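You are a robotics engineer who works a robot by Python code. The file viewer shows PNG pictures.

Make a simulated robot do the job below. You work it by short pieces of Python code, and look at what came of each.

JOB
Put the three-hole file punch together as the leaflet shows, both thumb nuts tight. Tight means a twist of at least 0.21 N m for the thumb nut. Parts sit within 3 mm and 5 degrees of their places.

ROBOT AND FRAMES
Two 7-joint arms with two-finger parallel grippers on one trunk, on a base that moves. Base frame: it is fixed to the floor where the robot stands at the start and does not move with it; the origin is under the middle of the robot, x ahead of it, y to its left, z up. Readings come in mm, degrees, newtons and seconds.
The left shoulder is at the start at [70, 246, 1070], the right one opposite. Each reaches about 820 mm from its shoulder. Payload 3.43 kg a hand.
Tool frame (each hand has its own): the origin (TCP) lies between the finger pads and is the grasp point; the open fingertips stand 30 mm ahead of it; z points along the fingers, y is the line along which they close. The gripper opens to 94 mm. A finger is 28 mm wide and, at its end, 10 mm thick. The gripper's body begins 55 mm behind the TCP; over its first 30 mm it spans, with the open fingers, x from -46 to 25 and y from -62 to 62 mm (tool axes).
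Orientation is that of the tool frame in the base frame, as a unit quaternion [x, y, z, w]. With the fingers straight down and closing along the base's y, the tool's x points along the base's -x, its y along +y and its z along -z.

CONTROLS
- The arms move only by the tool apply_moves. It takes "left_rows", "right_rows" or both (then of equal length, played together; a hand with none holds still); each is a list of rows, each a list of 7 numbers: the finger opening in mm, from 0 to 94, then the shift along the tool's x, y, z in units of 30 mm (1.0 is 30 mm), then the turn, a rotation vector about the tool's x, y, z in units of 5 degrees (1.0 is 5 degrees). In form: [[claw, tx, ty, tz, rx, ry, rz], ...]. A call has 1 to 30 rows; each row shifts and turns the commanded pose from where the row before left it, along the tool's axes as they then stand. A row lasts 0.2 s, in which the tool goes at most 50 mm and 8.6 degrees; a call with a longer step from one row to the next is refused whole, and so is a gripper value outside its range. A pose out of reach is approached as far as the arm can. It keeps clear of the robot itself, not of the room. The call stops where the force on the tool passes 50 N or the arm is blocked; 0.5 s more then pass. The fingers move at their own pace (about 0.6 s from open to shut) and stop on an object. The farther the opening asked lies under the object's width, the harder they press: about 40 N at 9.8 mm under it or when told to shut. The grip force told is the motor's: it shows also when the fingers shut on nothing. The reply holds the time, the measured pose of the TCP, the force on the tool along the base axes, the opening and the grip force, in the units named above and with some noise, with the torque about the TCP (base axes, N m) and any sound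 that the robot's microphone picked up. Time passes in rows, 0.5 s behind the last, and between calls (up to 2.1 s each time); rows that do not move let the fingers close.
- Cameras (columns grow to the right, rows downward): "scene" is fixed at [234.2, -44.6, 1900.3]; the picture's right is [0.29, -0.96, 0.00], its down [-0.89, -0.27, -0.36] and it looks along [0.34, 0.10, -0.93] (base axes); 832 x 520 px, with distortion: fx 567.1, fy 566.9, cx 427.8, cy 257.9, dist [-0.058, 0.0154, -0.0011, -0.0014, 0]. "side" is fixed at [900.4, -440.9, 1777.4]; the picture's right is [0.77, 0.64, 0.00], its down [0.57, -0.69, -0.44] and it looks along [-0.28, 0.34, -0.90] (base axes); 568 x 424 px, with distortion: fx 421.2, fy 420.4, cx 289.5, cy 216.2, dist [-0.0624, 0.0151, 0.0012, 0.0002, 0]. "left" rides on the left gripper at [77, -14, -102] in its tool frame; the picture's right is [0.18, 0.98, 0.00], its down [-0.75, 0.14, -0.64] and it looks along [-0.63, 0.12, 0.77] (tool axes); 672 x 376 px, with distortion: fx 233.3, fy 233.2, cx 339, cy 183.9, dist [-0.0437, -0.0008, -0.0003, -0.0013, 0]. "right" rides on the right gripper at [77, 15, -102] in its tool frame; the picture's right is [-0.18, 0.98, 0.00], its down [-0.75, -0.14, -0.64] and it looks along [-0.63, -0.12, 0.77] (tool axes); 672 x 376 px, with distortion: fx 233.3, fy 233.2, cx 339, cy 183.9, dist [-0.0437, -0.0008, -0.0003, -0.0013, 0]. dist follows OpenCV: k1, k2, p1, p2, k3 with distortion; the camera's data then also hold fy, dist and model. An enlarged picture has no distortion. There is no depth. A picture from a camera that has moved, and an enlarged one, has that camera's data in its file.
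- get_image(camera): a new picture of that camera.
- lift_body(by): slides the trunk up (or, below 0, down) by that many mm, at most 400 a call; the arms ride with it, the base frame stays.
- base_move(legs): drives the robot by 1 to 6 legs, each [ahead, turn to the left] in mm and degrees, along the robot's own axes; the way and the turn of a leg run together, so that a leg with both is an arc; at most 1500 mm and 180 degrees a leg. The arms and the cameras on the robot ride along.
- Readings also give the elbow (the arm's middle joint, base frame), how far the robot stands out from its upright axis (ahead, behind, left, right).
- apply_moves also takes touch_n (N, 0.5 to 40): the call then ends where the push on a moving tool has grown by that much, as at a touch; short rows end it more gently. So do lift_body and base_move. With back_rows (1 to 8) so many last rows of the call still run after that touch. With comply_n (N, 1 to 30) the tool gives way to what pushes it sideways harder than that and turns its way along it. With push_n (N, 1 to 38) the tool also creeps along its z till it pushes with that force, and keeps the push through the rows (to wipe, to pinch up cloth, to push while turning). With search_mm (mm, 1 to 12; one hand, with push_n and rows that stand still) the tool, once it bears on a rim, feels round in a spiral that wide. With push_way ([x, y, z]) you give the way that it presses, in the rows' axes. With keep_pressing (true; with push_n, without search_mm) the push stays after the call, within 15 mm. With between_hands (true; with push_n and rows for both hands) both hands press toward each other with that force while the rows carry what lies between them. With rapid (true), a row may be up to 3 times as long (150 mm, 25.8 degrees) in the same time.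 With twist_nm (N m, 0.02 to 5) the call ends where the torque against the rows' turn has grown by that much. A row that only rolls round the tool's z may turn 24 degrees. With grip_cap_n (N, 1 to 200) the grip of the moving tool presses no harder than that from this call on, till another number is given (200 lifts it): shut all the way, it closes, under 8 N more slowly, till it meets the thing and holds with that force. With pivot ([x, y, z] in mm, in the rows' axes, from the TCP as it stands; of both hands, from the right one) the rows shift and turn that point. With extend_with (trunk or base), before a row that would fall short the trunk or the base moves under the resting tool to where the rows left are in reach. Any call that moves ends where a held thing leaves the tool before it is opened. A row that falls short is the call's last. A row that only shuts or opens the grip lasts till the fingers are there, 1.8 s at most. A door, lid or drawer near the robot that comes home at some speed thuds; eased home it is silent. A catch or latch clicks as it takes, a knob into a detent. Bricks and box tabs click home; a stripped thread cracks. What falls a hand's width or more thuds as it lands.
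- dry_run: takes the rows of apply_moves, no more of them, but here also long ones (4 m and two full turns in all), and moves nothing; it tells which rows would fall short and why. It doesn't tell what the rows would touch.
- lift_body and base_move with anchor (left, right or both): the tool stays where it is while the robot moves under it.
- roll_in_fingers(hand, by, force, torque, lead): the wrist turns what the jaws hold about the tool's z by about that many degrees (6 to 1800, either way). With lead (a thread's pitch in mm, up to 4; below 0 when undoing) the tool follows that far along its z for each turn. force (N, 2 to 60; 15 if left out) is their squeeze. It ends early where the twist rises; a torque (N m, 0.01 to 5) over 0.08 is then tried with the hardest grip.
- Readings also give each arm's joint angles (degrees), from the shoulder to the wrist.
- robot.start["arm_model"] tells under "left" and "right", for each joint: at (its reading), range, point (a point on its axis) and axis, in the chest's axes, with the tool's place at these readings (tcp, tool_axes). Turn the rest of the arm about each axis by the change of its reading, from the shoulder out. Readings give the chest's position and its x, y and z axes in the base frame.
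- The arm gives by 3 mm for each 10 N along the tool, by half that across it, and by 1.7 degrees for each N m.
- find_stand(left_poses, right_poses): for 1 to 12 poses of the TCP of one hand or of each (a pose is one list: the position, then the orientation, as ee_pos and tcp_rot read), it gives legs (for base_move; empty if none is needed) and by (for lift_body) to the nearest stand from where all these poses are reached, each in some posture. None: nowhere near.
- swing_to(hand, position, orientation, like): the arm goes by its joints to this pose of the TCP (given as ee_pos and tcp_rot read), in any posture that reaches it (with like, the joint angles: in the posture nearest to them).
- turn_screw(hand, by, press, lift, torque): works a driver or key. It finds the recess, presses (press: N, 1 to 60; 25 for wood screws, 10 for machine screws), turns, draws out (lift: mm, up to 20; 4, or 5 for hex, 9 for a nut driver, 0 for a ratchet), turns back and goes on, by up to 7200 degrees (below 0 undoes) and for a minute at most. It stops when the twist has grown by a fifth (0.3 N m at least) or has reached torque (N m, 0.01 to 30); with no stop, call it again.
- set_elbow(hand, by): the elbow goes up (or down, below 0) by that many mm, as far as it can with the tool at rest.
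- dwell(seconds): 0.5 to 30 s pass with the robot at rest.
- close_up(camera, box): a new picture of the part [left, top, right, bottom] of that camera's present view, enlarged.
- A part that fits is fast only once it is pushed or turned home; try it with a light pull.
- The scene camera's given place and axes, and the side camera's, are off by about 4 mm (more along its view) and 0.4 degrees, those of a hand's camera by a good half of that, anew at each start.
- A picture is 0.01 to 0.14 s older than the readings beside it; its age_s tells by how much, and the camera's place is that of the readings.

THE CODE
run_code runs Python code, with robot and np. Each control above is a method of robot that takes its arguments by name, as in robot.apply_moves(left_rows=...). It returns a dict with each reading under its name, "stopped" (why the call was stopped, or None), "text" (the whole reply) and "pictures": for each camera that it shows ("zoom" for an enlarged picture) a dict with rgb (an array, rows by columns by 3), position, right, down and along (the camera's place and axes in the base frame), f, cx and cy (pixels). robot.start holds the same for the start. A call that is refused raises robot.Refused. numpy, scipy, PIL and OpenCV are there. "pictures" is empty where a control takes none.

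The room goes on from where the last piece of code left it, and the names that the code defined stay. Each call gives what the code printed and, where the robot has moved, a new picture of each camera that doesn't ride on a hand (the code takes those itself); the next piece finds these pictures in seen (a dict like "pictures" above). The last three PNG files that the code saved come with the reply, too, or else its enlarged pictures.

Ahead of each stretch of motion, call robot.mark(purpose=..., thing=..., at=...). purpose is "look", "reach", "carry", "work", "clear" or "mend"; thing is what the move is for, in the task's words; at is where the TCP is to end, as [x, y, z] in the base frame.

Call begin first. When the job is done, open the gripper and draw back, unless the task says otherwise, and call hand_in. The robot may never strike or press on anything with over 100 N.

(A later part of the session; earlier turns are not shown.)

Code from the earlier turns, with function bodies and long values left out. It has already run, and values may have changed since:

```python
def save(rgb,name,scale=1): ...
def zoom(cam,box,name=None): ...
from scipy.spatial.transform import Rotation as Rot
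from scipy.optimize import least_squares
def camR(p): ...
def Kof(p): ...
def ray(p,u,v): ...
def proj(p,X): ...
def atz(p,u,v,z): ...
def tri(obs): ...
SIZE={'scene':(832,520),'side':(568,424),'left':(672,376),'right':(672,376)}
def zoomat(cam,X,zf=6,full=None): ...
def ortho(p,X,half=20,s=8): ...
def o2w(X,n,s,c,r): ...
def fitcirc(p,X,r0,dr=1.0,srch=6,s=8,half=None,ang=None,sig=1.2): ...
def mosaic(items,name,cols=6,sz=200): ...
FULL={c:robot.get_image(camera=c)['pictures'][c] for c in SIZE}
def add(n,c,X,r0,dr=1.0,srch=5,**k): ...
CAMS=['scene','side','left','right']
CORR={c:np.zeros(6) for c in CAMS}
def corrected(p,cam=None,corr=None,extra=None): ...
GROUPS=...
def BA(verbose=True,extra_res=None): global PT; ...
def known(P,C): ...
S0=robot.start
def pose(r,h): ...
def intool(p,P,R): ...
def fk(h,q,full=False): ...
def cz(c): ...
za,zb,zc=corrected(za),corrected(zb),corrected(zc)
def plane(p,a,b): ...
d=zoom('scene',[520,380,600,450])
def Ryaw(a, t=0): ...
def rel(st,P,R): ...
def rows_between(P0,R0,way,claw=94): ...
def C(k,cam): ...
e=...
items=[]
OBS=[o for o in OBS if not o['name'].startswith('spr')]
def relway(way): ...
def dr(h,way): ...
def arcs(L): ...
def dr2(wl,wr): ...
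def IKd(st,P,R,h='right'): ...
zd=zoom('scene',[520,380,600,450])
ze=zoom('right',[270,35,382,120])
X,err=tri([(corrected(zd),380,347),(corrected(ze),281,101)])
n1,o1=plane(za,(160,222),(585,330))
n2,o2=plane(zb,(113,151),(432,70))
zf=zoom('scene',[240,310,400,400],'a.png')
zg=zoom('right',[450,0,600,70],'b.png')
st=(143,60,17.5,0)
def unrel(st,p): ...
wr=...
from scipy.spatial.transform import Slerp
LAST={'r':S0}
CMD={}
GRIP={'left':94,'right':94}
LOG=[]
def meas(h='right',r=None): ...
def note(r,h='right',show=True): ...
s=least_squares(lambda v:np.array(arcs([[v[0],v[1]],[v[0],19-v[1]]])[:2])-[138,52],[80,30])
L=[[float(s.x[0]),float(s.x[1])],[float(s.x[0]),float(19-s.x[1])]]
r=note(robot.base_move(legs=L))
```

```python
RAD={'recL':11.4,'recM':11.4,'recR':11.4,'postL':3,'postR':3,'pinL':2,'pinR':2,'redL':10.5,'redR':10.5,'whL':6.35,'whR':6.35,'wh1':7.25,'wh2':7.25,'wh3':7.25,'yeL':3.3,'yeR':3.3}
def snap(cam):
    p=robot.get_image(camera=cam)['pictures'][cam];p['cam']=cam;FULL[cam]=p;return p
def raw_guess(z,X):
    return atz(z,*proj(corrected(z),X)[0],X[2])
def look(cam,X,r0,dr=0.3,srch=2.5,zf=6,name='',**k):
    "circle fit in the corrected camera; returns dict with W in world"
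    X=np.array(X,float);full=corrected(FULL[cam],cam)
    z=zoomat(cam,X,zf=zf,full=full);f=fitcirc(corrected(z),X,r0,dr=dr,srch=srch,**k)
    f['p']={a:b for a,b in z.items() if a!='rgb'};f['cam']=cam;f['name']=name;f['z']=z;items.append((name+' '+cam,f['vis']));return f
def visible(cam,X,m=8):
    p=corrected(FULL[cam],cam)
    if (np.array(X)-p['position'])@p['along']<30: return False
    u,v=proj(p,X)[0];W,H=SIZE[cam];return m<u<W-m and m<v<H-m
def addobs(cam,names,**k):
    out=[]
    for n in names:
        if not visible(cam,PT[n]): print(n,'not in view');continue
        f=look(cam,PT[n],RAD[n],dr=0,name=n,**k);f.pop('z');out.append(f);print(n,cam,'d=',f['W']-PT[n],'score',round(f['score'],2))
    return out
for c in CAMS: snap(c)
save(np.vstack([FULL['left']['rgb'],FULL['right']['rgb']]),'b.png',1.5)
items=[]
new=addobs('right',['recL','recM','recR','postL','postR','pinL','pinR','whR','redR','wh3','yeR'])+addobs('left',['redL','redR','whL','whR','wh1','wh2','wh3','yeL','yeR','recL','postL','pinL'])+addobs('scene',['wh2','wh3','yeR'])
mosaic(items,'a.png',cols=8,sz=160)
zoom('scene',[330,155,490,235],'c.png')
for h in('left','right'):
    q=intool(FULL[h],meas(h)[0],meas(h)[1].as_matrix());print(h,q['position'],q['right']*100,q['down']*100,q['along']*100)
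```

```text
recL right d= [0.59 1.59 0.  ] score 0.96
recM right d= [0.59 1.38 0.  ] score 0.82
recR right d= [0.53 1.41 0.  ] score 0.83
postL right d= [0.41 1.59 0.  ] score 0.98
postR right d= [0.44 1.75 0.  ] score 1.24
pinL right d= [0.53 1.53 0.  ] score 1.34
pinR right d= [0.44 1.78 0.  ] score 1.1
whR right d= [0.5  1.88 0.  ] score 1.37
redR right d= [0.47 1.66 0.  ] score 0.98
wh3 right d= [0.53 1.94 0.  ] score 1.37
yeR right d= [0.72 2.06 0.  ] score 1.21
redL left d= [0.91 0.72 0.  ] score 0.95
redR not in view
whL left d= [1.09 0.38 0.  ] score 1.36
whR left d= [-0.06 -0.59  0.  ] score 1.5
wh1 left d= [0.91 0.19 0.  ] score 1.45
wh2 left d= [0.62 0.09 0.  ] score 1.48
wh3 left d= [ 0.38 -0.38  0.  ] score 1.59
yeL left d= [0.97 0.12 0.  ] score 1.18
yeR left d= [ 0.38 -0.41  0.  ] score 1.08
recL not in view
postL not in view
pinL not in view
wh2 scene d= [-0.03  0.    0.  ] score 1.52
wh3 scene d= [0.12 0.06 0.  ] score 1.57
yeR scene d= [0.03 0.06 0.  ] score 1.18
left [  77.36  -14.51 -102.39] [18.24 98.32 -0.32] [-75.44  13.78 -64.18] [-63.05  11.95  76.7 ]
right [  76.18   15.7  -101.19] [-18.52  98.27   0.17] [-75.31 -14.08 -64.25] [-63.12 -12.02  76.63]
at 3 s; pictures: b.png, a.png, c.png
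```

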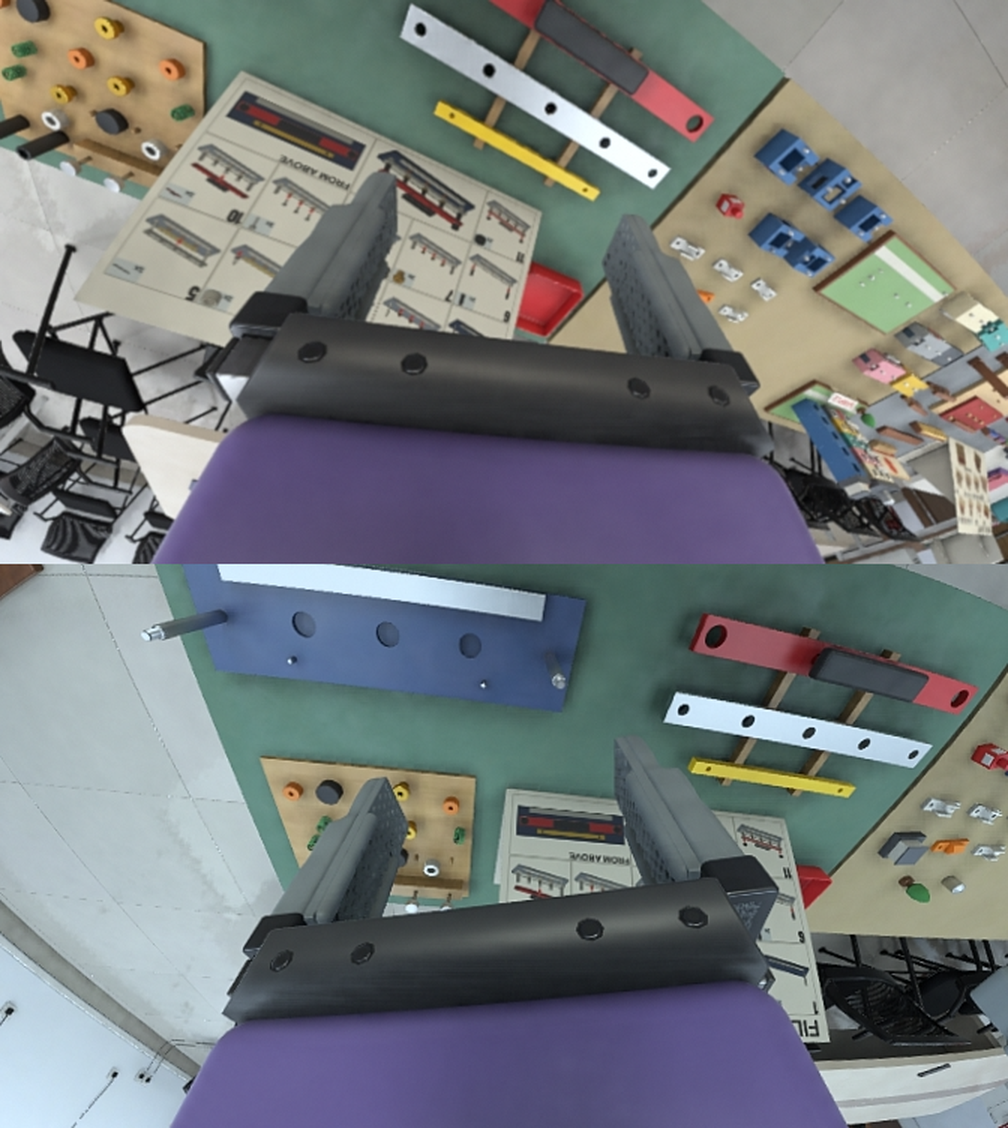

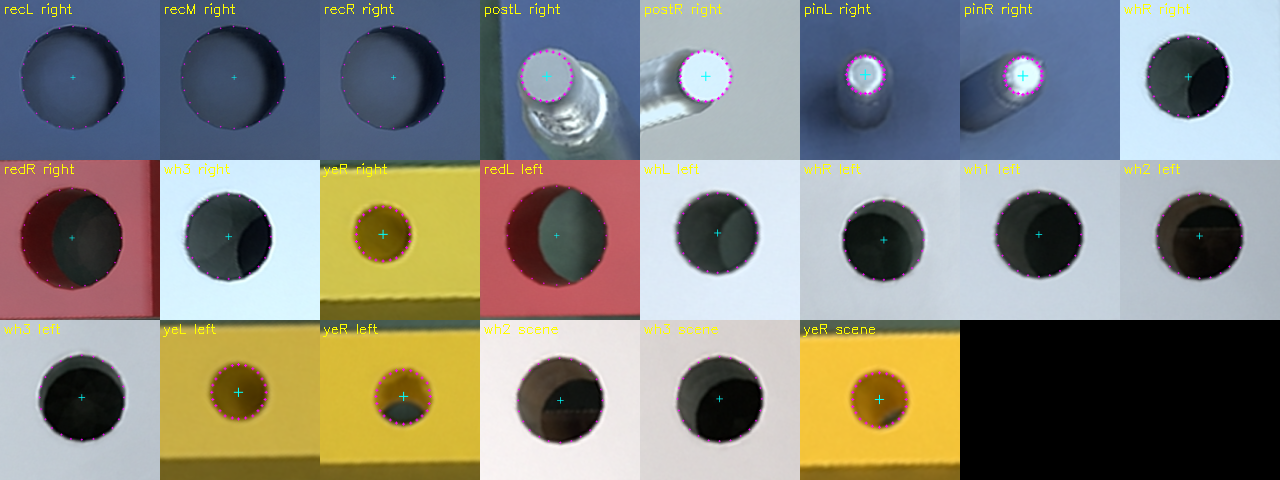

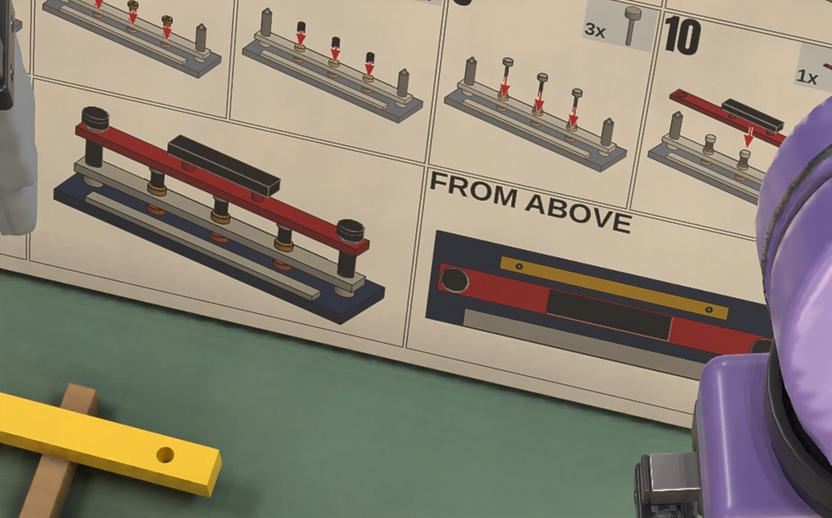

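```python
OBS+=new
new=addobs('right',['redL','whL','wh1','wh2','yeL'],srch=4);OBS+=new
import inspect
POSE_SIG=np.array([.5,.5,.5,.06,.06,.06])
def BA(verbose=True,extra_res=known,show=None):
    global PT,PEX
    names=sorted({o['name'] for o in OBS});ix={n:i for i,n in enumerate(names)}
    key=lambda o:(o['cam'],)+tuple(np.round(o['p']['position'],1))
    keys=sorted({key(o) for o in OBS if o['cam'] in('left','right')});kx={k:i for i,k in enumerate(keys)}
    x0=np.concatenate([np.concatenate([CORR[c] for c in CAMS]),np.zeros(6*len(keys)),np.concatenate([PT[n] if n in PT else np.mean([o['W'] for o in OBS if o['name']==n],0) for n in names])])
    nk=24+6*len(keys)
    ci=np.array([CAMS.index(o['cam']) for o in OBS]);ki=np.array([kx.get(key(o),-1) for o in OBS]);pi=np.array([ix[o['name']] for o in OBS])
    R0=np.array([camR(o['p']) for o in OBS]);P0=np.array([o['p']['position'] for o in OBS],float)
    xy=np.array([[(o['uv'][0]-o['p']['cx'])/o['p']['f'],(o['uv'][1]-o['p']['cy'])/o['p']['f']] for o in OBS]);sg=np.array([o.get('sig',.2 if o['cam'] in('scene','side') else .12) for o in OBS])
    def res(x,det=False):
        P=x[nk:].reshape(-1,3);c=x[:24].reshape(4,6)[ci];ex=np.vstack([x[24:nk].reshape(-1,6),np.zeros(6)])[ki]
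        pos=P0+np.einsum('nij,nj->ni',R0,c[:,:3])+ex[:,:3]
        R=Rot.from_rotvec(np.radians(ex[:,3:])).as_matrix()@R0@Rot.from_rotvec(np.radians(c[:,3:])).as_matrix()
        v=np.einsum('nji,nj->ni',R,P[pi]-pos);e=v[:,:2]-xy*v[:,2:]
        if det: return [(o['name'],o['cam'],e[i]) for i,o in enumerate(OBS)]
        r=[(e/sg[:,None]).ravel(),(x[:24].reshape(4,6)/(np.array([1,1,.6,.6])[:,None]*np.array([3,3,5,.3,.3,.3]))).ravel(),(x[24:nk].reshape(-1,6)/POSE_SIG).ravel()]
        for g in GROUPS:
            zz=np.array([P[ix[n]][2] for n in g if n in ix])
            if len(zz)>1: r.append((zz-zz.mean())/.1)
        if extra_res: r.append(extra_res({n:P[i] for n,i in ix.items()},{c:x[6*i:6*i+6] for i,c in enumerate(CAMS)}))
        return np.concatenate(r)
    s=least_squares(res,x0,loss='soft_l1',f_scale=2,x_scale='jac')
    for i,c in enumerate(CAMS): CORR[c]=s.x[6*i:6*i+6]
    PT.update({n:s.x[nk+3*i:nk+3*i+3] for n,i in ix.items()});PEX={k:s.x[24+6*i:30+6*i] for k,i in kx.items()}
    sd=np.sqrt(np.diag(np.linalg.pinv(s.jac.T@s.jac)))
    if verbose:
        for i,c in enumerate(CAMS): print(c,CORR[c],'+-',sd[6*i:6*i+6])
        for n,i in ix.items():
            if show is None or n in show: print(n,PT[n],'+-',sd[nk+3*i:nk+3*i+3])
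        for k,v in PEX.items(): print(k[0],np.array(k[1:]),v)
    print('cost',round(s.cost,1),'big:',[(a,b,np.round(e,2)) for a,b,e in res(s.x,True) if np.linalg.norm(e)>.5])
BA(show=['recM','postL','postR','die1','die2','die3','pin1','yeL'])

# ---------- paths
def plan(P0,R0,way,vmax=42,wmax=7.5,ease=(1.5,2.0)):
    "way: list of (P,R,blend radius). returns list of poses, one a row"
    Ps=[np.array(P0,float)]+[np.array(w[0],float) for w in way];Rs=[R0]+[w[1] for w in way];Bs=[0]+[w[2] if len(w)>2 else 0 for w in way]
    n=len(Ps)-1;sl=Slerp(np.arange(n+1),Rot.concatenate(Rs));Pa=np.array(Ps)
    lin=lambda u:np.stack([np.interp(u,np.arange(n+1),Pa[:,k]) for k in range(3)],-1)
    U=np.linspace(0,n,n*200+1);X=lin(U);Q=sl(U).as_quat()
    for k in range(1,len(Q)):
        if Q[k]@Q[k-1]<0: Q[k]*=-1
    X2,Q2=X.copy(),Q.copy()
    for i in range(1,n):
        if Bs[i]<=0: continue
        a=min(.5,Bs[i]/max(np.linalg.norm(Ps[i]-Ps[i-1]),1e-6));b=min(.5,Bs[i]/max(np.linalg.norm(Ps[i+1]-Ps[i]),1e-6))
        i0,i1,i2=int(round((i-a)*200)),i*200,int(round((i+b)*200));t=np.linspace(0,1,i2-i0+1)[:,None]
        X2[i0:i2+1]=(1-t)**2*X[i0]+2*t*(1-t)*X[i1]+t**2*X[i2];Q2[i0:i2+1]=(1-t)**2*Q[i0]+2*t*(1-t)*Q[i1]+t**2*Q[i2]
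    RR=Rot.from_quat(Q2);m=np.maximum(np.linalg.norm(np.diff(X2,axis=0),axis=1)/vmax,np.degrees((RR[:-1].inv()*RR[1:]).magnitude())/wmax)+1e-9
    M=np.concatenate([[0],np.cumsum(m)]);N=max(1,int(np.ceil(M[-1]+(ease[0]+ease[1])/2*min(1,M[-1]))))
    t=(np.arange(N*50)+.5)/50;v=np.minimum(1,np.minimum(t/ease[0] if ease[0] else 1,(N-t)/ease[1] if ease[1] else 1))*np.ones_like(t);s=np.cumsum(v)[49::50];s=s/s[-1]*M[-1]
    idx=np.interp(s,M,np.arange(len(M)));out=[]
    for k in idx:
        i=min(int(k),len(M)-2);f=k-i;out.append((X2[i]*(1-f)+X2[i+1]*f,Rot.from_quat(Q2[i]*(1-f)+Q2[i+1]*f)))
    return out
# ---------- clearance
def boxpts(x,y,z,st=7):
    g=[np.linspace(a,b,max(2,int(np.ceil((b-a)/st))+1)) for a,b in(x,y,z)];P=np.stack(np.meshgrid(*g,indexing='ij'),-1).reshape(-1,3)
    return P[(np.isclose(P,[x[0],y[0],z[0]])|np.isclose(P,[x[1],y[1],z[1]])).any(1)]
def cylpts(r,z0,z1,c=(0,0),st=10):
    t=np.linspace(0,2*np.pi,24,endpoint=False);return np.array([[c[0]+r*np.cos(a),c[1]+r*np.sin(a),z] for z in np.linspace(z0,z1,int((z1-z0)/st)+2) for a in t])
BODY=np.vstack([boxpts((-25,25),(-62,62),(-120,-55)),boxpts((-46,-25),(-22,22),(-120,-55)),cylpts(48,-245,-115),boxpts((58,115),(-8,40),(-145,-85))])
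def handpts(w):
    f=np.vstack([boxpts((-14,14),(w/2,w/2+10),(12,30),3),boxpts((-14,14),(w/2,w/2+15),(-55,12),5)]);return np.vstack([f,f*[1,-1,1],BODY])
CYL={}
for n,r in [('die1',11),('die2',11),('die3',11),('bush1',11),('bush2',11),('bush3',11),('sp1',12),('sp2',12),('sl1',10),('sl2',10),('pin1',10),('pin2',10),('pin3',10),('nut1',15),('nut2',15),('postL',6),('postR',6),('pinL',3),('pinR',3)]: CYL[n]=(PT[n].copy(),r)
for n in('spr1','spr2','spr3'): CYL[n]=(PX[n].copy(),7.5)
for n in('peg1','peg2','peg3'): CYL[n]=(PX[n].copy(),3.5)
def Rz(a): return Rot.from_euler('z',a,degrees=True)
BOX={'block':([926,-136.6,818],[14,75,11],Rz(2.9)),'board':([836.5,-195.6,800],[119.5,139.5,7],Rz(2.9)),'base':([554.5,-166,808],[55,189,9.6],Rz(1.8)),'strip':([512,-168,820],[11,150,4],Rz(1.8)),'table':([690,90,780],[290,500,21.5],Rz(2.8)),
 'leaflet':([786,195,934],[3,211,151],Rz(2.8)*Rot.from_euler('y',30.3,degrees=True)),'yellow':([635.4,325,820],[8,120,7],Rz(1.03)),'white':([570,324,820],[16,183,6],Rz(1.07)),'red':([495,322,820],[18,183,6],Rz(1.08)),'handle':([495,322,840],[15,60,18],Rz(1.08))}
def clear(poses,w,skip=(),top=4):
    H=handpts(w);best={}
    for k,(P,R) in enumerate(poses):
        X=R.apply(H)+P
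        for n,(c,r) in CYL.items():
            if n in skip: continue
            a=np.hypot(X[:,0]-c[0],X[:,1]-c[1])-r;b=X[:,2]-c[2];d=(np.hypot(np.maximum(a,0),np.maximum(b,0))+np.minimum(np.maximum(a,b),0)).min()
            if d<best.get(n,(1e9,))[0]: best[n]=(d,k)
        for n,(c,hs,Q) in BOX.items():
            if n in skip: continue
            q=np.abs(Q.inv().apply(X-c))-hs;d=(np.linalg.norm(np.maximum(q,0),axis=1)+np.minimum(q.max(1),0)).min()
            if d<best.get(n,(1e9,))[0]: best[n]=(d,k)
    return [(n,round(float(d),1),k) for n,(d,k) in sorted(best.items(),key=lambda t:t[1][0])[:top]]
for h in('left','right'): CMD[h]=meas(h)
def torows(h,poses,w):
    ws=w if hasattr(w,'__len__') else [w]*len(poses)
    rows=rows_between(*CMD[h],poses)
    for r_,x in zip(rows,ws): r_[0]=float(x)
    return rows
def run(poses,w=None,h='right',other=None,show=True,**kw):
    w=GRIP[h] if w is None else w;k={h+'_rows':torows(h,poses,w)}
    if other: k['left_rows']=torows('left',other,GRIP['left'])
    r=robot.apply_moves(**k,**kw);GRIP[h]=k[h+'_rows'][-1][0];CMD[h]=poses[-1]
    if other: CMD['left']=other[-1]
    note(r,h,show)
    if r['stopped'] or any(x in kw for x in('push_n','comply_n')): CMD[h]=meas(h)
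    return r
def go(way,w=None,h='right',**kw):
    pk={a:kw.pop(a) for a in('vmax','wmax','ease') if a in kw}
    return run(plan(*CMD[h],way,**pk),w,h,**kw)
stn=(137,52.1,19.8,0)
for n,yw in(('die3',0),('die2',0),('die1',0),('die3',-20),('die1',-20)): print(n,yw,clear([(PT[n]+[0,0,23],Ryaw(yw))],34))
for n in('recR','recM','recL'): print(n,clear([(PT[n]+[0,0,31],Ryaw(0))],30))
```

```text
redL right d= [0.41 2.81 0.  ] score 1.01
whL right d= [0.56 3.   0.  ] score 1.37
wh1 right d= [0.53 2.53 0.  ] score 1.29
wh2 right d= [0.53 2.22 0.  ] score 1.37
yeL right d= [0.69 2.69 0.  ] score 1.22
scene [-0.04  1.06  2.49 -0.01 -0.31 -0.1 ] +- [1.27 1.57 1.68 0.09 0.06 0.09]
side [ 1.25  0.1  -3.42 -0.2  -0.09  0.17] +- [1.88 1.51 1.6  0.06 0.08 0.1 ]
left [-1.17 -0.62 -2.38 -0.   -0.18  0.04] +- [1.07 1.16 1.62 0.09 0.08 0.08]
right [ 1.71 -0.59 -0.86  0.01  0.11 -0.08] +- [1.07 1.16 1.65 0.09 0.07 0.08]
die1 [753.5  -90.33 821.15] +- [1.35 1.31 1.66]
die2 [ 792.75 -198.34  821.14] +- [1.42 1.35 1.66]
die3 [ 763.74 -303.33  821.19] +- [1.48 1.33 1.66]
pin1 [920.19 -81.21 864.51] +- [1.34 1.48 1.72]
postL [548.05  -1.11 915.82] +- [1.25 1.13 1.6 ]
postR [ 558.26 -330.96  915.78] +- [1.44 1.15 1.6 ]
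recM [ 553.05 -166.11  818.16] +- [1.39 1.14 1.61]
yeL [632.87 425.13 827.26] +- [1.38 1.2  1.64]
left [ 399.5   41.3 1271.2] [-0.11 -0.22  0.57 -0.   -0.   -0.11]
left [ 498.2  225.7 1272.2] [ 0.01  0.12 -0.55 -0.01 -0.    0.08]
right [ 278.3 -218.6 1214.6] [ 0.15  0.45  0.    0.04 -0.04  0.02]
right [ 472.5  -59.  1214.5] [-0.07 -0.35 -0.01 -0.04  0.02 -0.01]
cost 24.2 big: []
die3 0 [('die3', 6.0, 0), ('board', 7.2, 0), ('nut2', 8.2, 0), ('table', 12.7, 0)]
die2 0 [('die2', 6.0, 0), ('board', 7.1, 0), ('bush2', 9.6, 0), ('table', 12.6, 0)]
die1 0 [('die1', 6.0, 0), ('board', 7.1, 0), ('leaflet', 11.4, 0), ('table', 12.6, 0)]
die3 -20 [('nut2', 5.3, 0), ('die3', 6.0, 0), ('board', 7.2, 0), ('table', 12.7, 0)]
die1 -20 [('die1', 6.0, 0), ('board', 7.1, 0), ('table', 12.6, 0), ('leaflet', 13.3, 0)]
recR [('base', 1.6, 0), ('postR', 14.1, 0), ('strip', 15.3, 0), ('pinR', 17.6, 0)]
recM [('base', 1.6, 0), ('strip', 15.3, 0), ('table', 17.7, 0), ('pinR', 70.1, 0)]
recL [('base', 1.6, 0), ('postL', 14.1, 0), ('strip', 15.4, 0), ('pinL', 16.5, 0)]
at 3 s; pictures: 287_zoom.png, 288_zoom.png, 289_zoom.png
```

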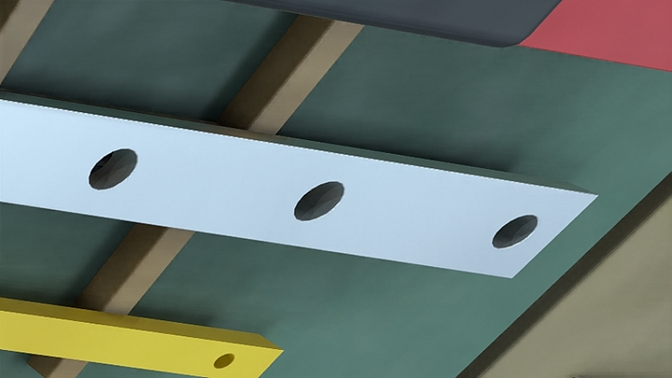

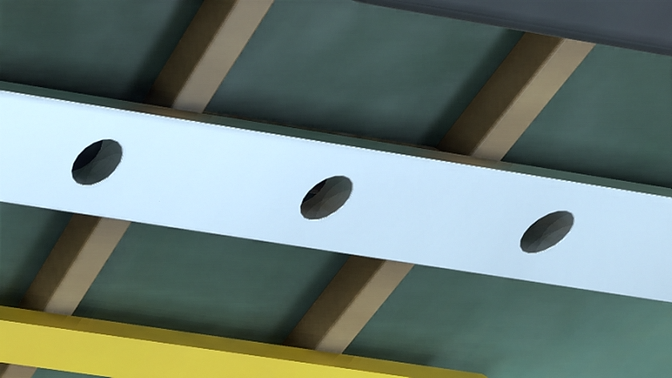

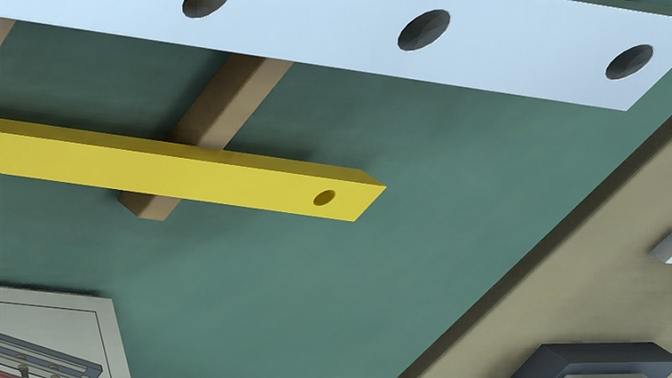

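```python
def pad(poses,n): return poses+[poses[-1]]*(n-len(poses))
H=PT['die3']+[0,0,50]
pr=plan(*CMD['right'],[(H+[-15,18,70],Ryaw(3),70),(H,Ryaw(0))])
Lp=unrel(stn,[400,380,1165]);pl=plan(*CMD['left'],[(Lp,Ryaw(19.8))],vmax=36)
n=max(len(pr),len(pl));pr,pl=pad(pr,n),pad(pl,n);print(n,clear(pr,36))
print(robot.dry_run(right_rows=torows('right',pr,36),left_rows=torows('left',pl,94))['text'])
robot.mark(purpose='reach',thing='orange die',at=list(map(float,H)))
r=run(pr,36,other=pl)
snap('right');items=[]
f=look('right',PT['die3'],11,dr=.5,srch=3,name='die3');print(f['W']-PT['die3'],f['r'],f['score'])
f2=look('right',PT['die3'],3.3,dr=1.2,srch=3,name='die3 hole');print(f2['W']-PT['die3'],f2['r'],f2['score'])
mosaic(items,'a.png',cols=2,sz=400);save(FULL['right']['rgb'],'b.png',1.6)
q=intool(FULL['right'],CMD['right'][0],CMD['right'][1].as_matrix());print(q['position'],q['right']*100,q['down']*100,q['along']*100)
```

```text
12 [('nut2', 18.3, 11), ('die3', 21.2, 11), ('spr2', 31.3, 11), ('board', 34.2, 11)]
every row is in reach
t=6.2 right P=[ 761.7 -305.9  870.3] w=36.1 g=0.0 F=[-0.2, -0.4, -0.4] T=[0.0, -0.03, -0.01] q=[130.5, 81.0, 42.9, 85.5, -52.6, -100.5, 52.5] stopped=None dP=[-2.04 -2.57 -0.89] dR=[ 0.11 -0.11 -0.11]
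   | left joints allow a turn about the tool's z of: [270.0, -80.0] | right joints allow a turn about the tool's z of: [120.0, -220.0]
[0.47 0.09 0.  ] 11.0 0.7135262125215898
[0.47 0.09 0.  ] 3.1624999999999996 1.329567618350489
[  78.64   12.43 -102.21] [-18.47  98.27  -0.06] [-75.27 -14.18 -64.29] [-63.19 -11.83  76.6 ]
at 6 s; pictures: scene, side, a.png, b.png
```

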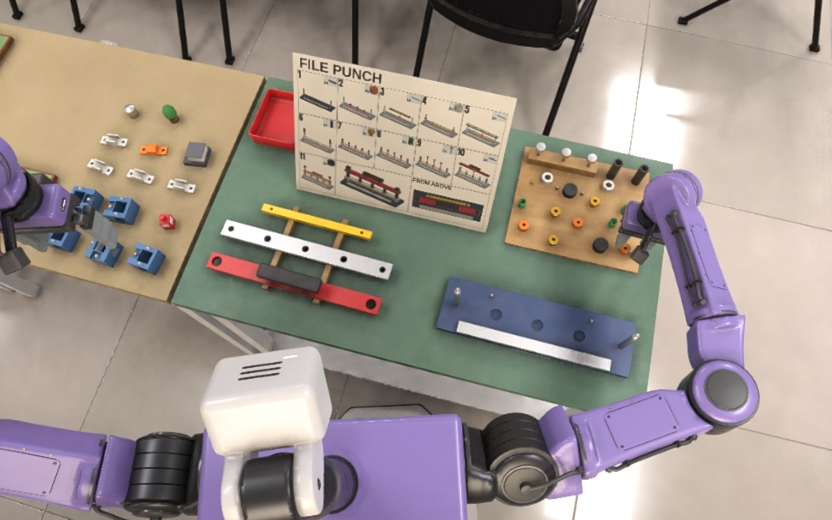

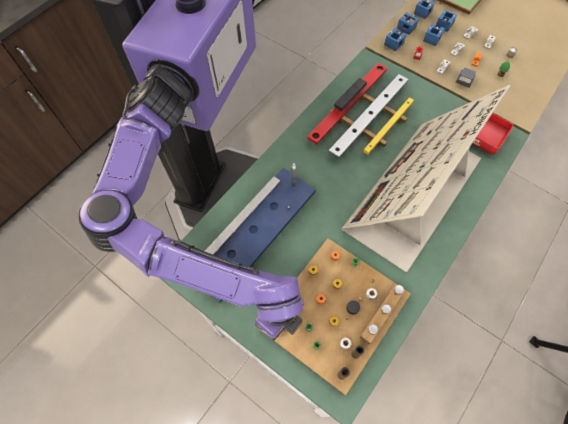

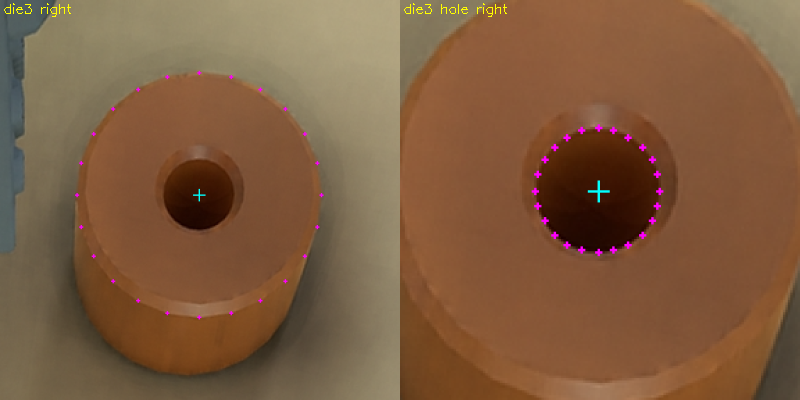

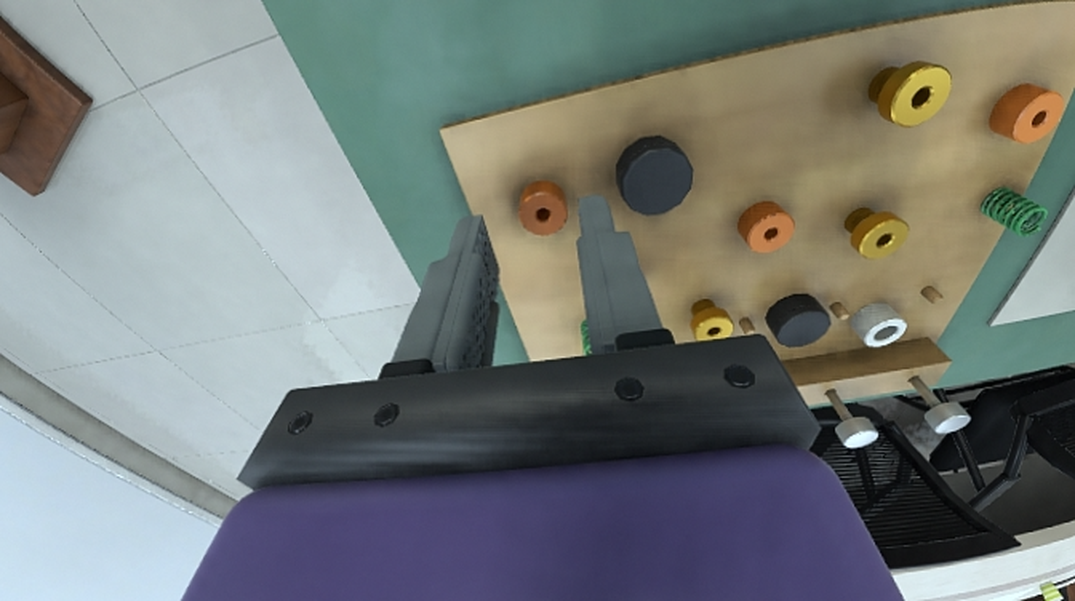

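```python
RAD.update({'die1':11,'die2':11,'die3':11,'bush1':11,'bush2':11,'bush3':11,'sp1':12,'sp2':12,'sl1':10,'sl2':10,'pin1':9.5,'pin2':9.5,'pin3':9.5,'nut1':14.7,'nut2':14.7})
items=[];new=addobs('right',['die3','die2','die1','bush1','bush2','sp1','pin1','pin2','nut2'],srch=2)
mosaic(items,'a.png',cols=5,sz=240)
```

```text
die3 right d= [0.47 0.09 0.  ] score 0.71
die2 right d= [0.62 0.69 0.  ] score 0.84
die1 right d= [0.47 1.22 0.  ] score 0.9
bush1 right d= [0.41 1.06 0.  ] score 1.06
bush2 right d= [0.81 1.16 0.  ] score 0.97
sp1 right d= [1.09 0.78 0.  ] score 1.12
pin1 right d= [2.25 2.09 0.  ] score 1.1
pin2 right d= [2.25 1.44 0.  ] score 1.04
nut2 right d= [0.69 0.28 0.  ] score 0.71
at 6 s; pictures: a.png
```

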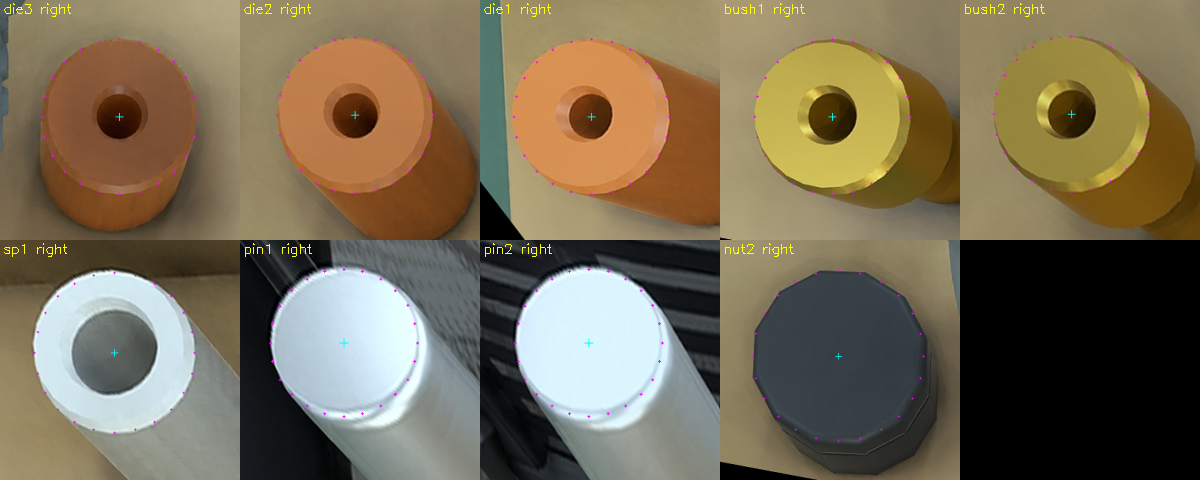

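```python
for o in new:
    if o['name'][:3] in('die','bus','sp1'): o['sig']=.3;OBS.append(o)
BA(show=['recM','postL','postR','die1','die2','die3','pin1'])
MP=np.array([76.7,14.6,-101.8]);MR=camR(dict(right=[-.1847,.9827,.001],down=[-.7534,-.1409,-.6422],along=[-.6311,-.1194,.7665]))
MS=[]
def campose(p=None):
    "TCP pose implied by the raw picture pose"
    p=p or FULL['right'];R=camR(p)@MR.T;return np.array(p['position'])-R@MP,Rot.from_matrix(R)
def sync(show=True,wcmd=0):
    Pc,Rc=campose();Pm,Rm=meas();MS.append((Pc-Pm,Rm,Rm.inv()*Rc))
    P=(Pc+Pm+wcmd*CMD['right'][0])/(2+wcmd);R=Rot.concatenate([Rc,Rm,CMD['right'][1]]).mean([1,1,wcmd+1e-9])
    if show: print('sync cam',Pc,'read',Pm,'cmd',CMD['right'][0],'dR cam-read',(Rc*Rm.inv()).as_rotvec(degrees=True))
    CMD['right']=(P,R)
sync()
G=PT['die3']+[0,0,23.6]
print(clear(plan(*CMD['right'],[(G,Ryaw(0))]),36))
```

```text
scene [-0.13  1.26  2.53  0.02 -0.3  -0.11] +- [1.24 1.5  1.64 0.07 0.05 0.07]
side [ 1.23 -0.24 -3.55 -0.22 -0.07  0.15] +- [1.7  1.46 1.54 0.06 0.08 0.07]
left [-1.15 -0.56 -2.32 -0.03 -0.18  0.02] +- [1.04 1.15 1.58 0.08 0.08 0.07]
right [ 1.75 -0.59 -0.6  -0.03  0.12 -0.09] +- [1.05 1.14 1.56 0.08 0.07 0.07]
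die1 [753.87 -90.18 821.39] +- [1.18 1.17 1.62]
die2 [ 793.15 -198.17  821.39] +- [1.2  1.19 1.62]
die3 [ 764.16 -303.18  821.42] +- [1.22 1.17 1.62]
pin1 [920.54 -81.03 864.83] +- [1.18 1.28 1.66]
postL [548.36  -1.01 915.9 ] +- [1.13 1.05 1.58]
postR [ 558.64 -330.85  915.86] +- [1.17 1.06 1.58]
recM [ 553.45 -166.    818.26] +- [1.17 1.06 1.59]
left [ 399.5   41.3 1271.2] [-0.1  -0.19  0.55  0.   -0.01 -0.11]
left [ 498.2  225.7 1272.2] [ 0.02  0.1  -0.52 -0.01 -0.    0.08]
right [ 278.3 -218.6 1214.6] [ 0.14  0.5   0.08  0.05 -0.04  0.02]
right [ 472.5  -59.  1214.5] [-0.1  -0.33  0.2  -0.05  0.02 -0.01]
right [ 685.1 -290.9  973.4] [ 0.05 -0.06 -0.31 -0.01 -0.    0.01]
cost 25.2 big: []
sync cam [ 761.91 -305.36  871.66] read [ 761.7 -305.9  870.3] cmd [ 763.74 -303.33  871.19] dR cam-read [-0.03  0.05  0.11]
[('die3', 6.9, 1), ('nut2', 7.0, 1), ('board', 8.0, 1), ('table', 13.5, 1)]
at 6 s; pictures: none, as the robot has not moved
```

```python
def grasp(G,R,wopen,wclose,vmax=18,**kw):
    P0=CMD['right'][0];way=[]
    if np.linalg.norm((G-P0)[:2])>1 and P0[2]-G[2]>15: way.append((np.array([G[0],G[1],G[2]+.55*(P0[2]-G[2])]),R,8))
    ps=plan(*CMD['right'],way+[(G,R)],vmax=vmax,ease=(1,2))
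    return run(ps+[ps[-1]]*3,[wopen]*(len(ps)+1)+[wclose]*2,**kw)
robot.mark(purpose='reach',thing='orange die',at=list(map(float,G)))
r=grasp(G,Ryaw(0),36,15)
snap('right');sync(wcmd=2);items=[]
f=look('right',PT['die3'],11,dr=.4,srch=3,name='die3');print(f['W']-PT['die3'],f['r'],f['score'])
f2=look('right',PT['die3'],3.2,dr=.3,srch=3,name='die3 hole');print(f2['W']-PT['die3'],f2['r'],f2['score'])
Pc,Rc=campose();print('in tool',Rc.inv().apply(f['W']-Pc),Rc.inv().apply(f2['W']-Pc))
mosaic(items,'a.png',cols=2,sz=400);save(zoomat('right',PT['die3'],zf=4)['rgb'],'b.png',1.5)
```

```text
t=7.9 right P=[ 765.3 -301.8  845.9] w=20.4 g=22.0 F=[-0.3, 0.6, 0.9] T=[-0.02, 0.01, 0.0] q=[127.2, 79.3, 41.4, 84.6, -54.1, -94.3, 49.8] stopped=None dP=[1.14 1.38 0.88] dR=[ 0.11 -0.11 -0.  ]
   | left_mean force: [-0.07, 0.12, -0.14] | right_mean force: [0.36, -0.06, -0.14] | right joints allow a turn about the tool's z of: [190.0, -220.0]
sync cam [ 763.72 -301.64  846.69] read [ 765.3 -301.8  845.9] cmd [ 764.16 -303.18  845.02] dR cam-read [-0.1   0.12  0.11]
[-0.84  0.81  0.  ] 10.94375 0.6431540355970715
[-0.75  0.91  0.  ] 3.1812500000000004 1.097916176814552
in tool [ 0.4  -0.73 25.27] [ 0.31 -0.64 25.27]
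at 8 s; pictures: scene, side, a.png, b.png
```

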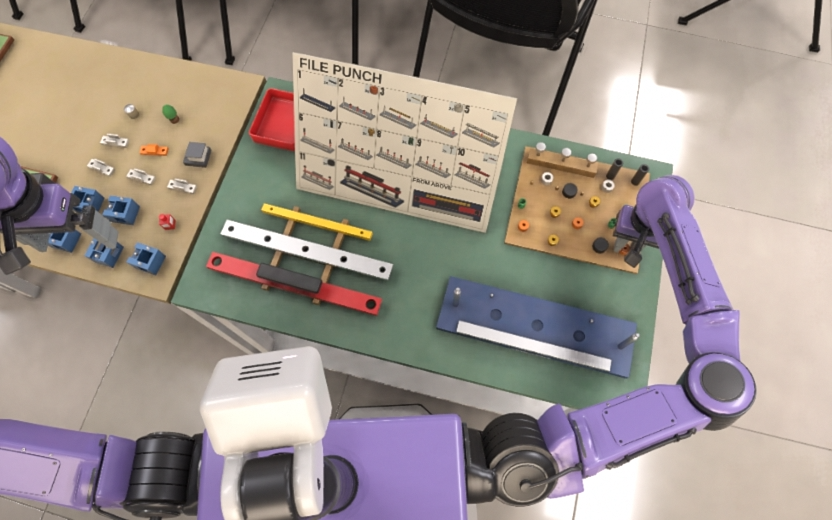

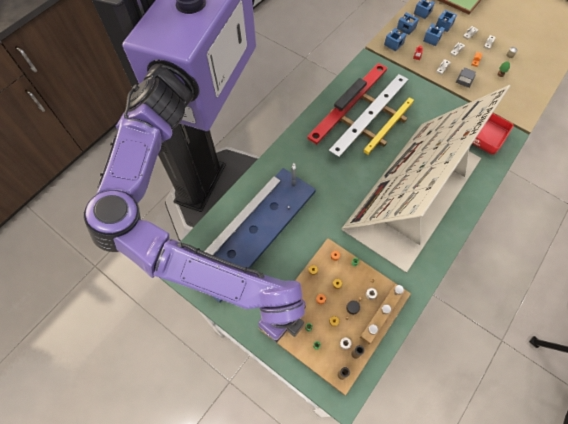

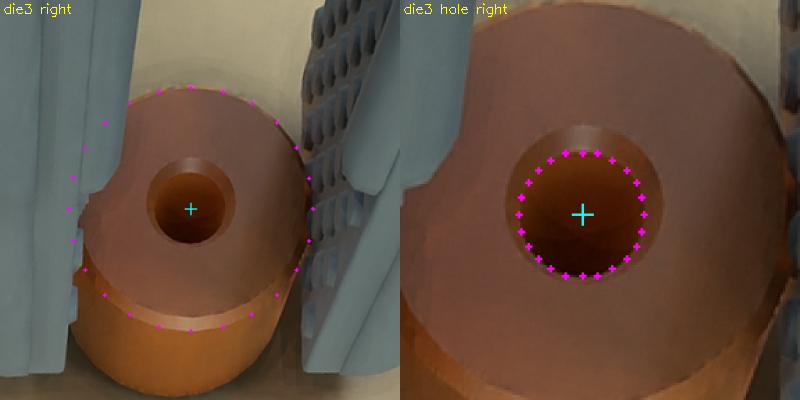

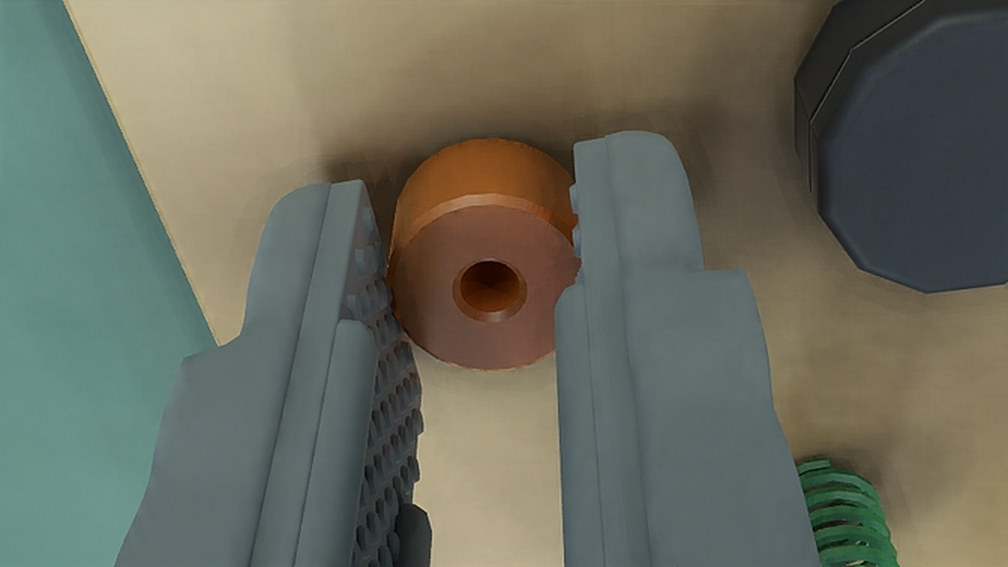

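```python
EXTRA={}
_corr0=corrected
def corrected(p,cam=None,corr=None,extra=None):
    if extra is None and corr is None: extra=EXTRA.get(tuple(np.round(p['position'],1)))
    return _corr0(p,cam,corr,extra)
def register(names,cam='right',srch=2,minscore=.6,sig=.15,store=False,quiet=False):
    key=tuple(np.round(FULL[cam]['position'],1));EXTRA.pop(key,None);fs=[]
    for n in names:
        k={}
        if isinstance(n,tuple): n,k=n[0],dict(ang=n[1])
        if not visible(cam,PT[n],m=10): continue
        f=look(cam,PT[n],RAD[n],dr=0,srch=srch,name=n,**k);f.pop('z')
        if f['score']>=minscore: fs.append(f)
        elif not quiet: print('  weak',n,round(f['score'],2))
    def rr(ex):
        out=[]
        for f in fs:
            q=_corr0(f['p'],cam,None,ex);X=PT[f['name']];dist=(X-q['position'])@q['along'];out.append((proj(q,X)[0]-f['uv'])*dist/q['f'])
        return np.array(out).reshape(-1,2)
    s=least_squares(lambda ex:np.concatenate([rr(ex).ravel()/sig,ex/np.array([.7,.7,.7,.07,.07,.07])]),np.zeros(6),loss='soft_l1',f_scale=1.5)
    EXTRA[key]=s.x
    if not quiet: print('reg',s.x,{f['name']:(tuple(np.round(e,2).tolist()),round(float(f['score']),2)) for f,e in zip(fs,rr(s.x))})
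    return fs
def toolpose():
    "TCP pose from the registered picture"
    p=FULL['right'];P,R=campose(p);ex=EXTRA.get(tuple(np.round(p['position'],1)),np.zeros(6))
    R=Rot.from_rotvec(np.radians(ex[3:]))*R;return np.array(p['position'])+ex[:3]-R.apply(MP),R
items=[];register(['die2','bush1','bush2','die1','bush3','sp1'],sig=.25)
f2=look('right',PT['die3'],3.2,dr=0,srch=3,name='die3 hole');Pt,Rt=toolpose();HELD=Rt.inv().apply(f2['W']-Pt);print('held',HELD,Pt,f2['W']-PT['die3'])
CMD['right']=(Pt,Rt)
def tcp_for(X,R,held=None): return np.array(X,float)-R.apply(HELD if held is None else held)
# chamfer edge of the die lies 13.2 above its underside; hover with the underside 9 mm over the plate
Hh=tcp_for(PT['recR']+[0,0,13.2+9],Ryaw(0))
ps=plan(Pt,Rt,[(Pt+[0,0,45],Ryaw(0),25),(np.array([Hh[0]+70,Hh[1],895]),Ryaw(0),60),(Hh+[0,0,18],Ryaw(0),18),(Hh,Ryaw(0))],vmax=40);print(len(ps),clear(ps,21,skip=['die3']))
```

```text
weak bush3 0.1
reg [ 1.31 -0.65 -0.88 -0.02 -0.02  0.  ] {'die2': ((0.02, -0.04), 0.81), 'bush1': ((-0.13, 0.1), 1.01), 'bush2': ((-0.08, -0.02), 0.91), 'sp1': ((0.14, -0.0), 1.02)}
held [ 0.85 -0.48 24.43] [ 765.07 -302.32  845.85] [0.06 0.38 0.  ]
9 [('nut2', 14.2, 0), ('postR', 15.1, 8), ('base', 17.3, 8), ('pinR', 17.4, 8)]
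at 8 s; pictures: 315_zoom.png, 316_zoom.png, 317_zoom.png
```

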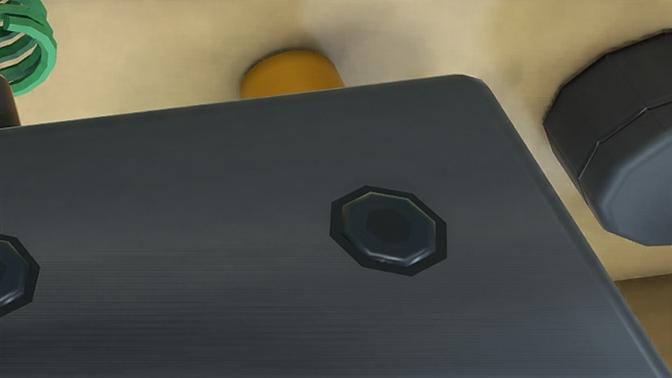

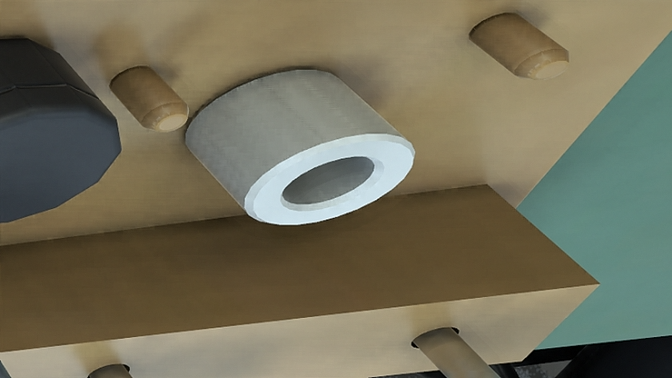

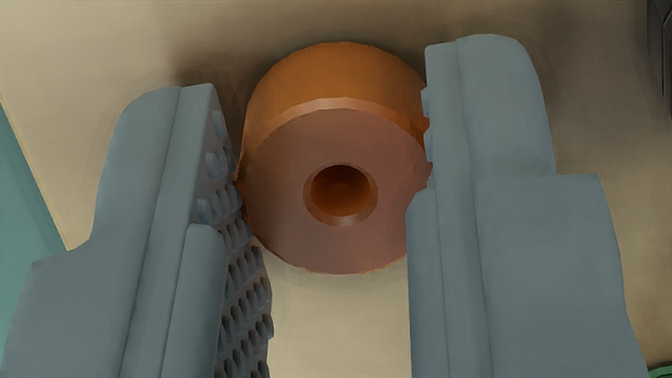

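```python
robot.mark(purpose='carry',thing='orange die',at=list(map(float,Hh)))
r=run(ps)
snap('right');items=[]
register(['recM','recL','pinR','pinL','postL',('recR',(30,150))],srch=2.5)
Pt,Rt=toolpose();print('tool',Pt,'cmd',CMD['right'][0])
f2=look('right',Pt+Rt.apply(HELD),3.2,dr=0,srch=2,name='die hole');print('held now',Rt.inv().apply(f2['W']-Pt),'offset',f2['W']-PT['recR'])
mosaic(items,'a.png',cols=4,sz=260);save(FULL['right']['rgb'],'b.png',1.6);save(zoomat('right',PT['recR']+[0,0,8],zf=4)['rgb'],'c.png',1.3)
```

```text
t=10.2 right P=[ 558.4 -246.7  866.8] w=20.4 g=21.7 F=[0.2, 0.3, -0.9] T=[0.0, -0.03, -0.03] q=[131.4, 122.2, 55.4, 136.9, -52.8, -135.0, 89.4] stopped=None dP=[1.49 1.76 1.87] dR=[ 0.11 -0.11  0.  ]
   | right joints allow a turn about the tool's z of: [90.0, -280.0]
  weak pinR 0.54
  weak postL 0.03
reg [ 0.52 -0.02  0.47  0.01 -0.01 -0.1 ] {'recM': ((0.1, -0.08), 1.03), 'recL': ((0.04, 0.12), 0.94), 'pinL': ((-0.06, 0.02), 0.9), 'recR': ((-0.08, -0.02), 0.84)}
tool [ 558.16 -247.13  866.03] cmd [ 556.91 -248.46  864.93]
held now [ 0.88 -0.51 24.43] offset [ 1.24  1.32 23.3 ]
at 10 s; pictures: scene, side, a.png, b.png, c.png
```

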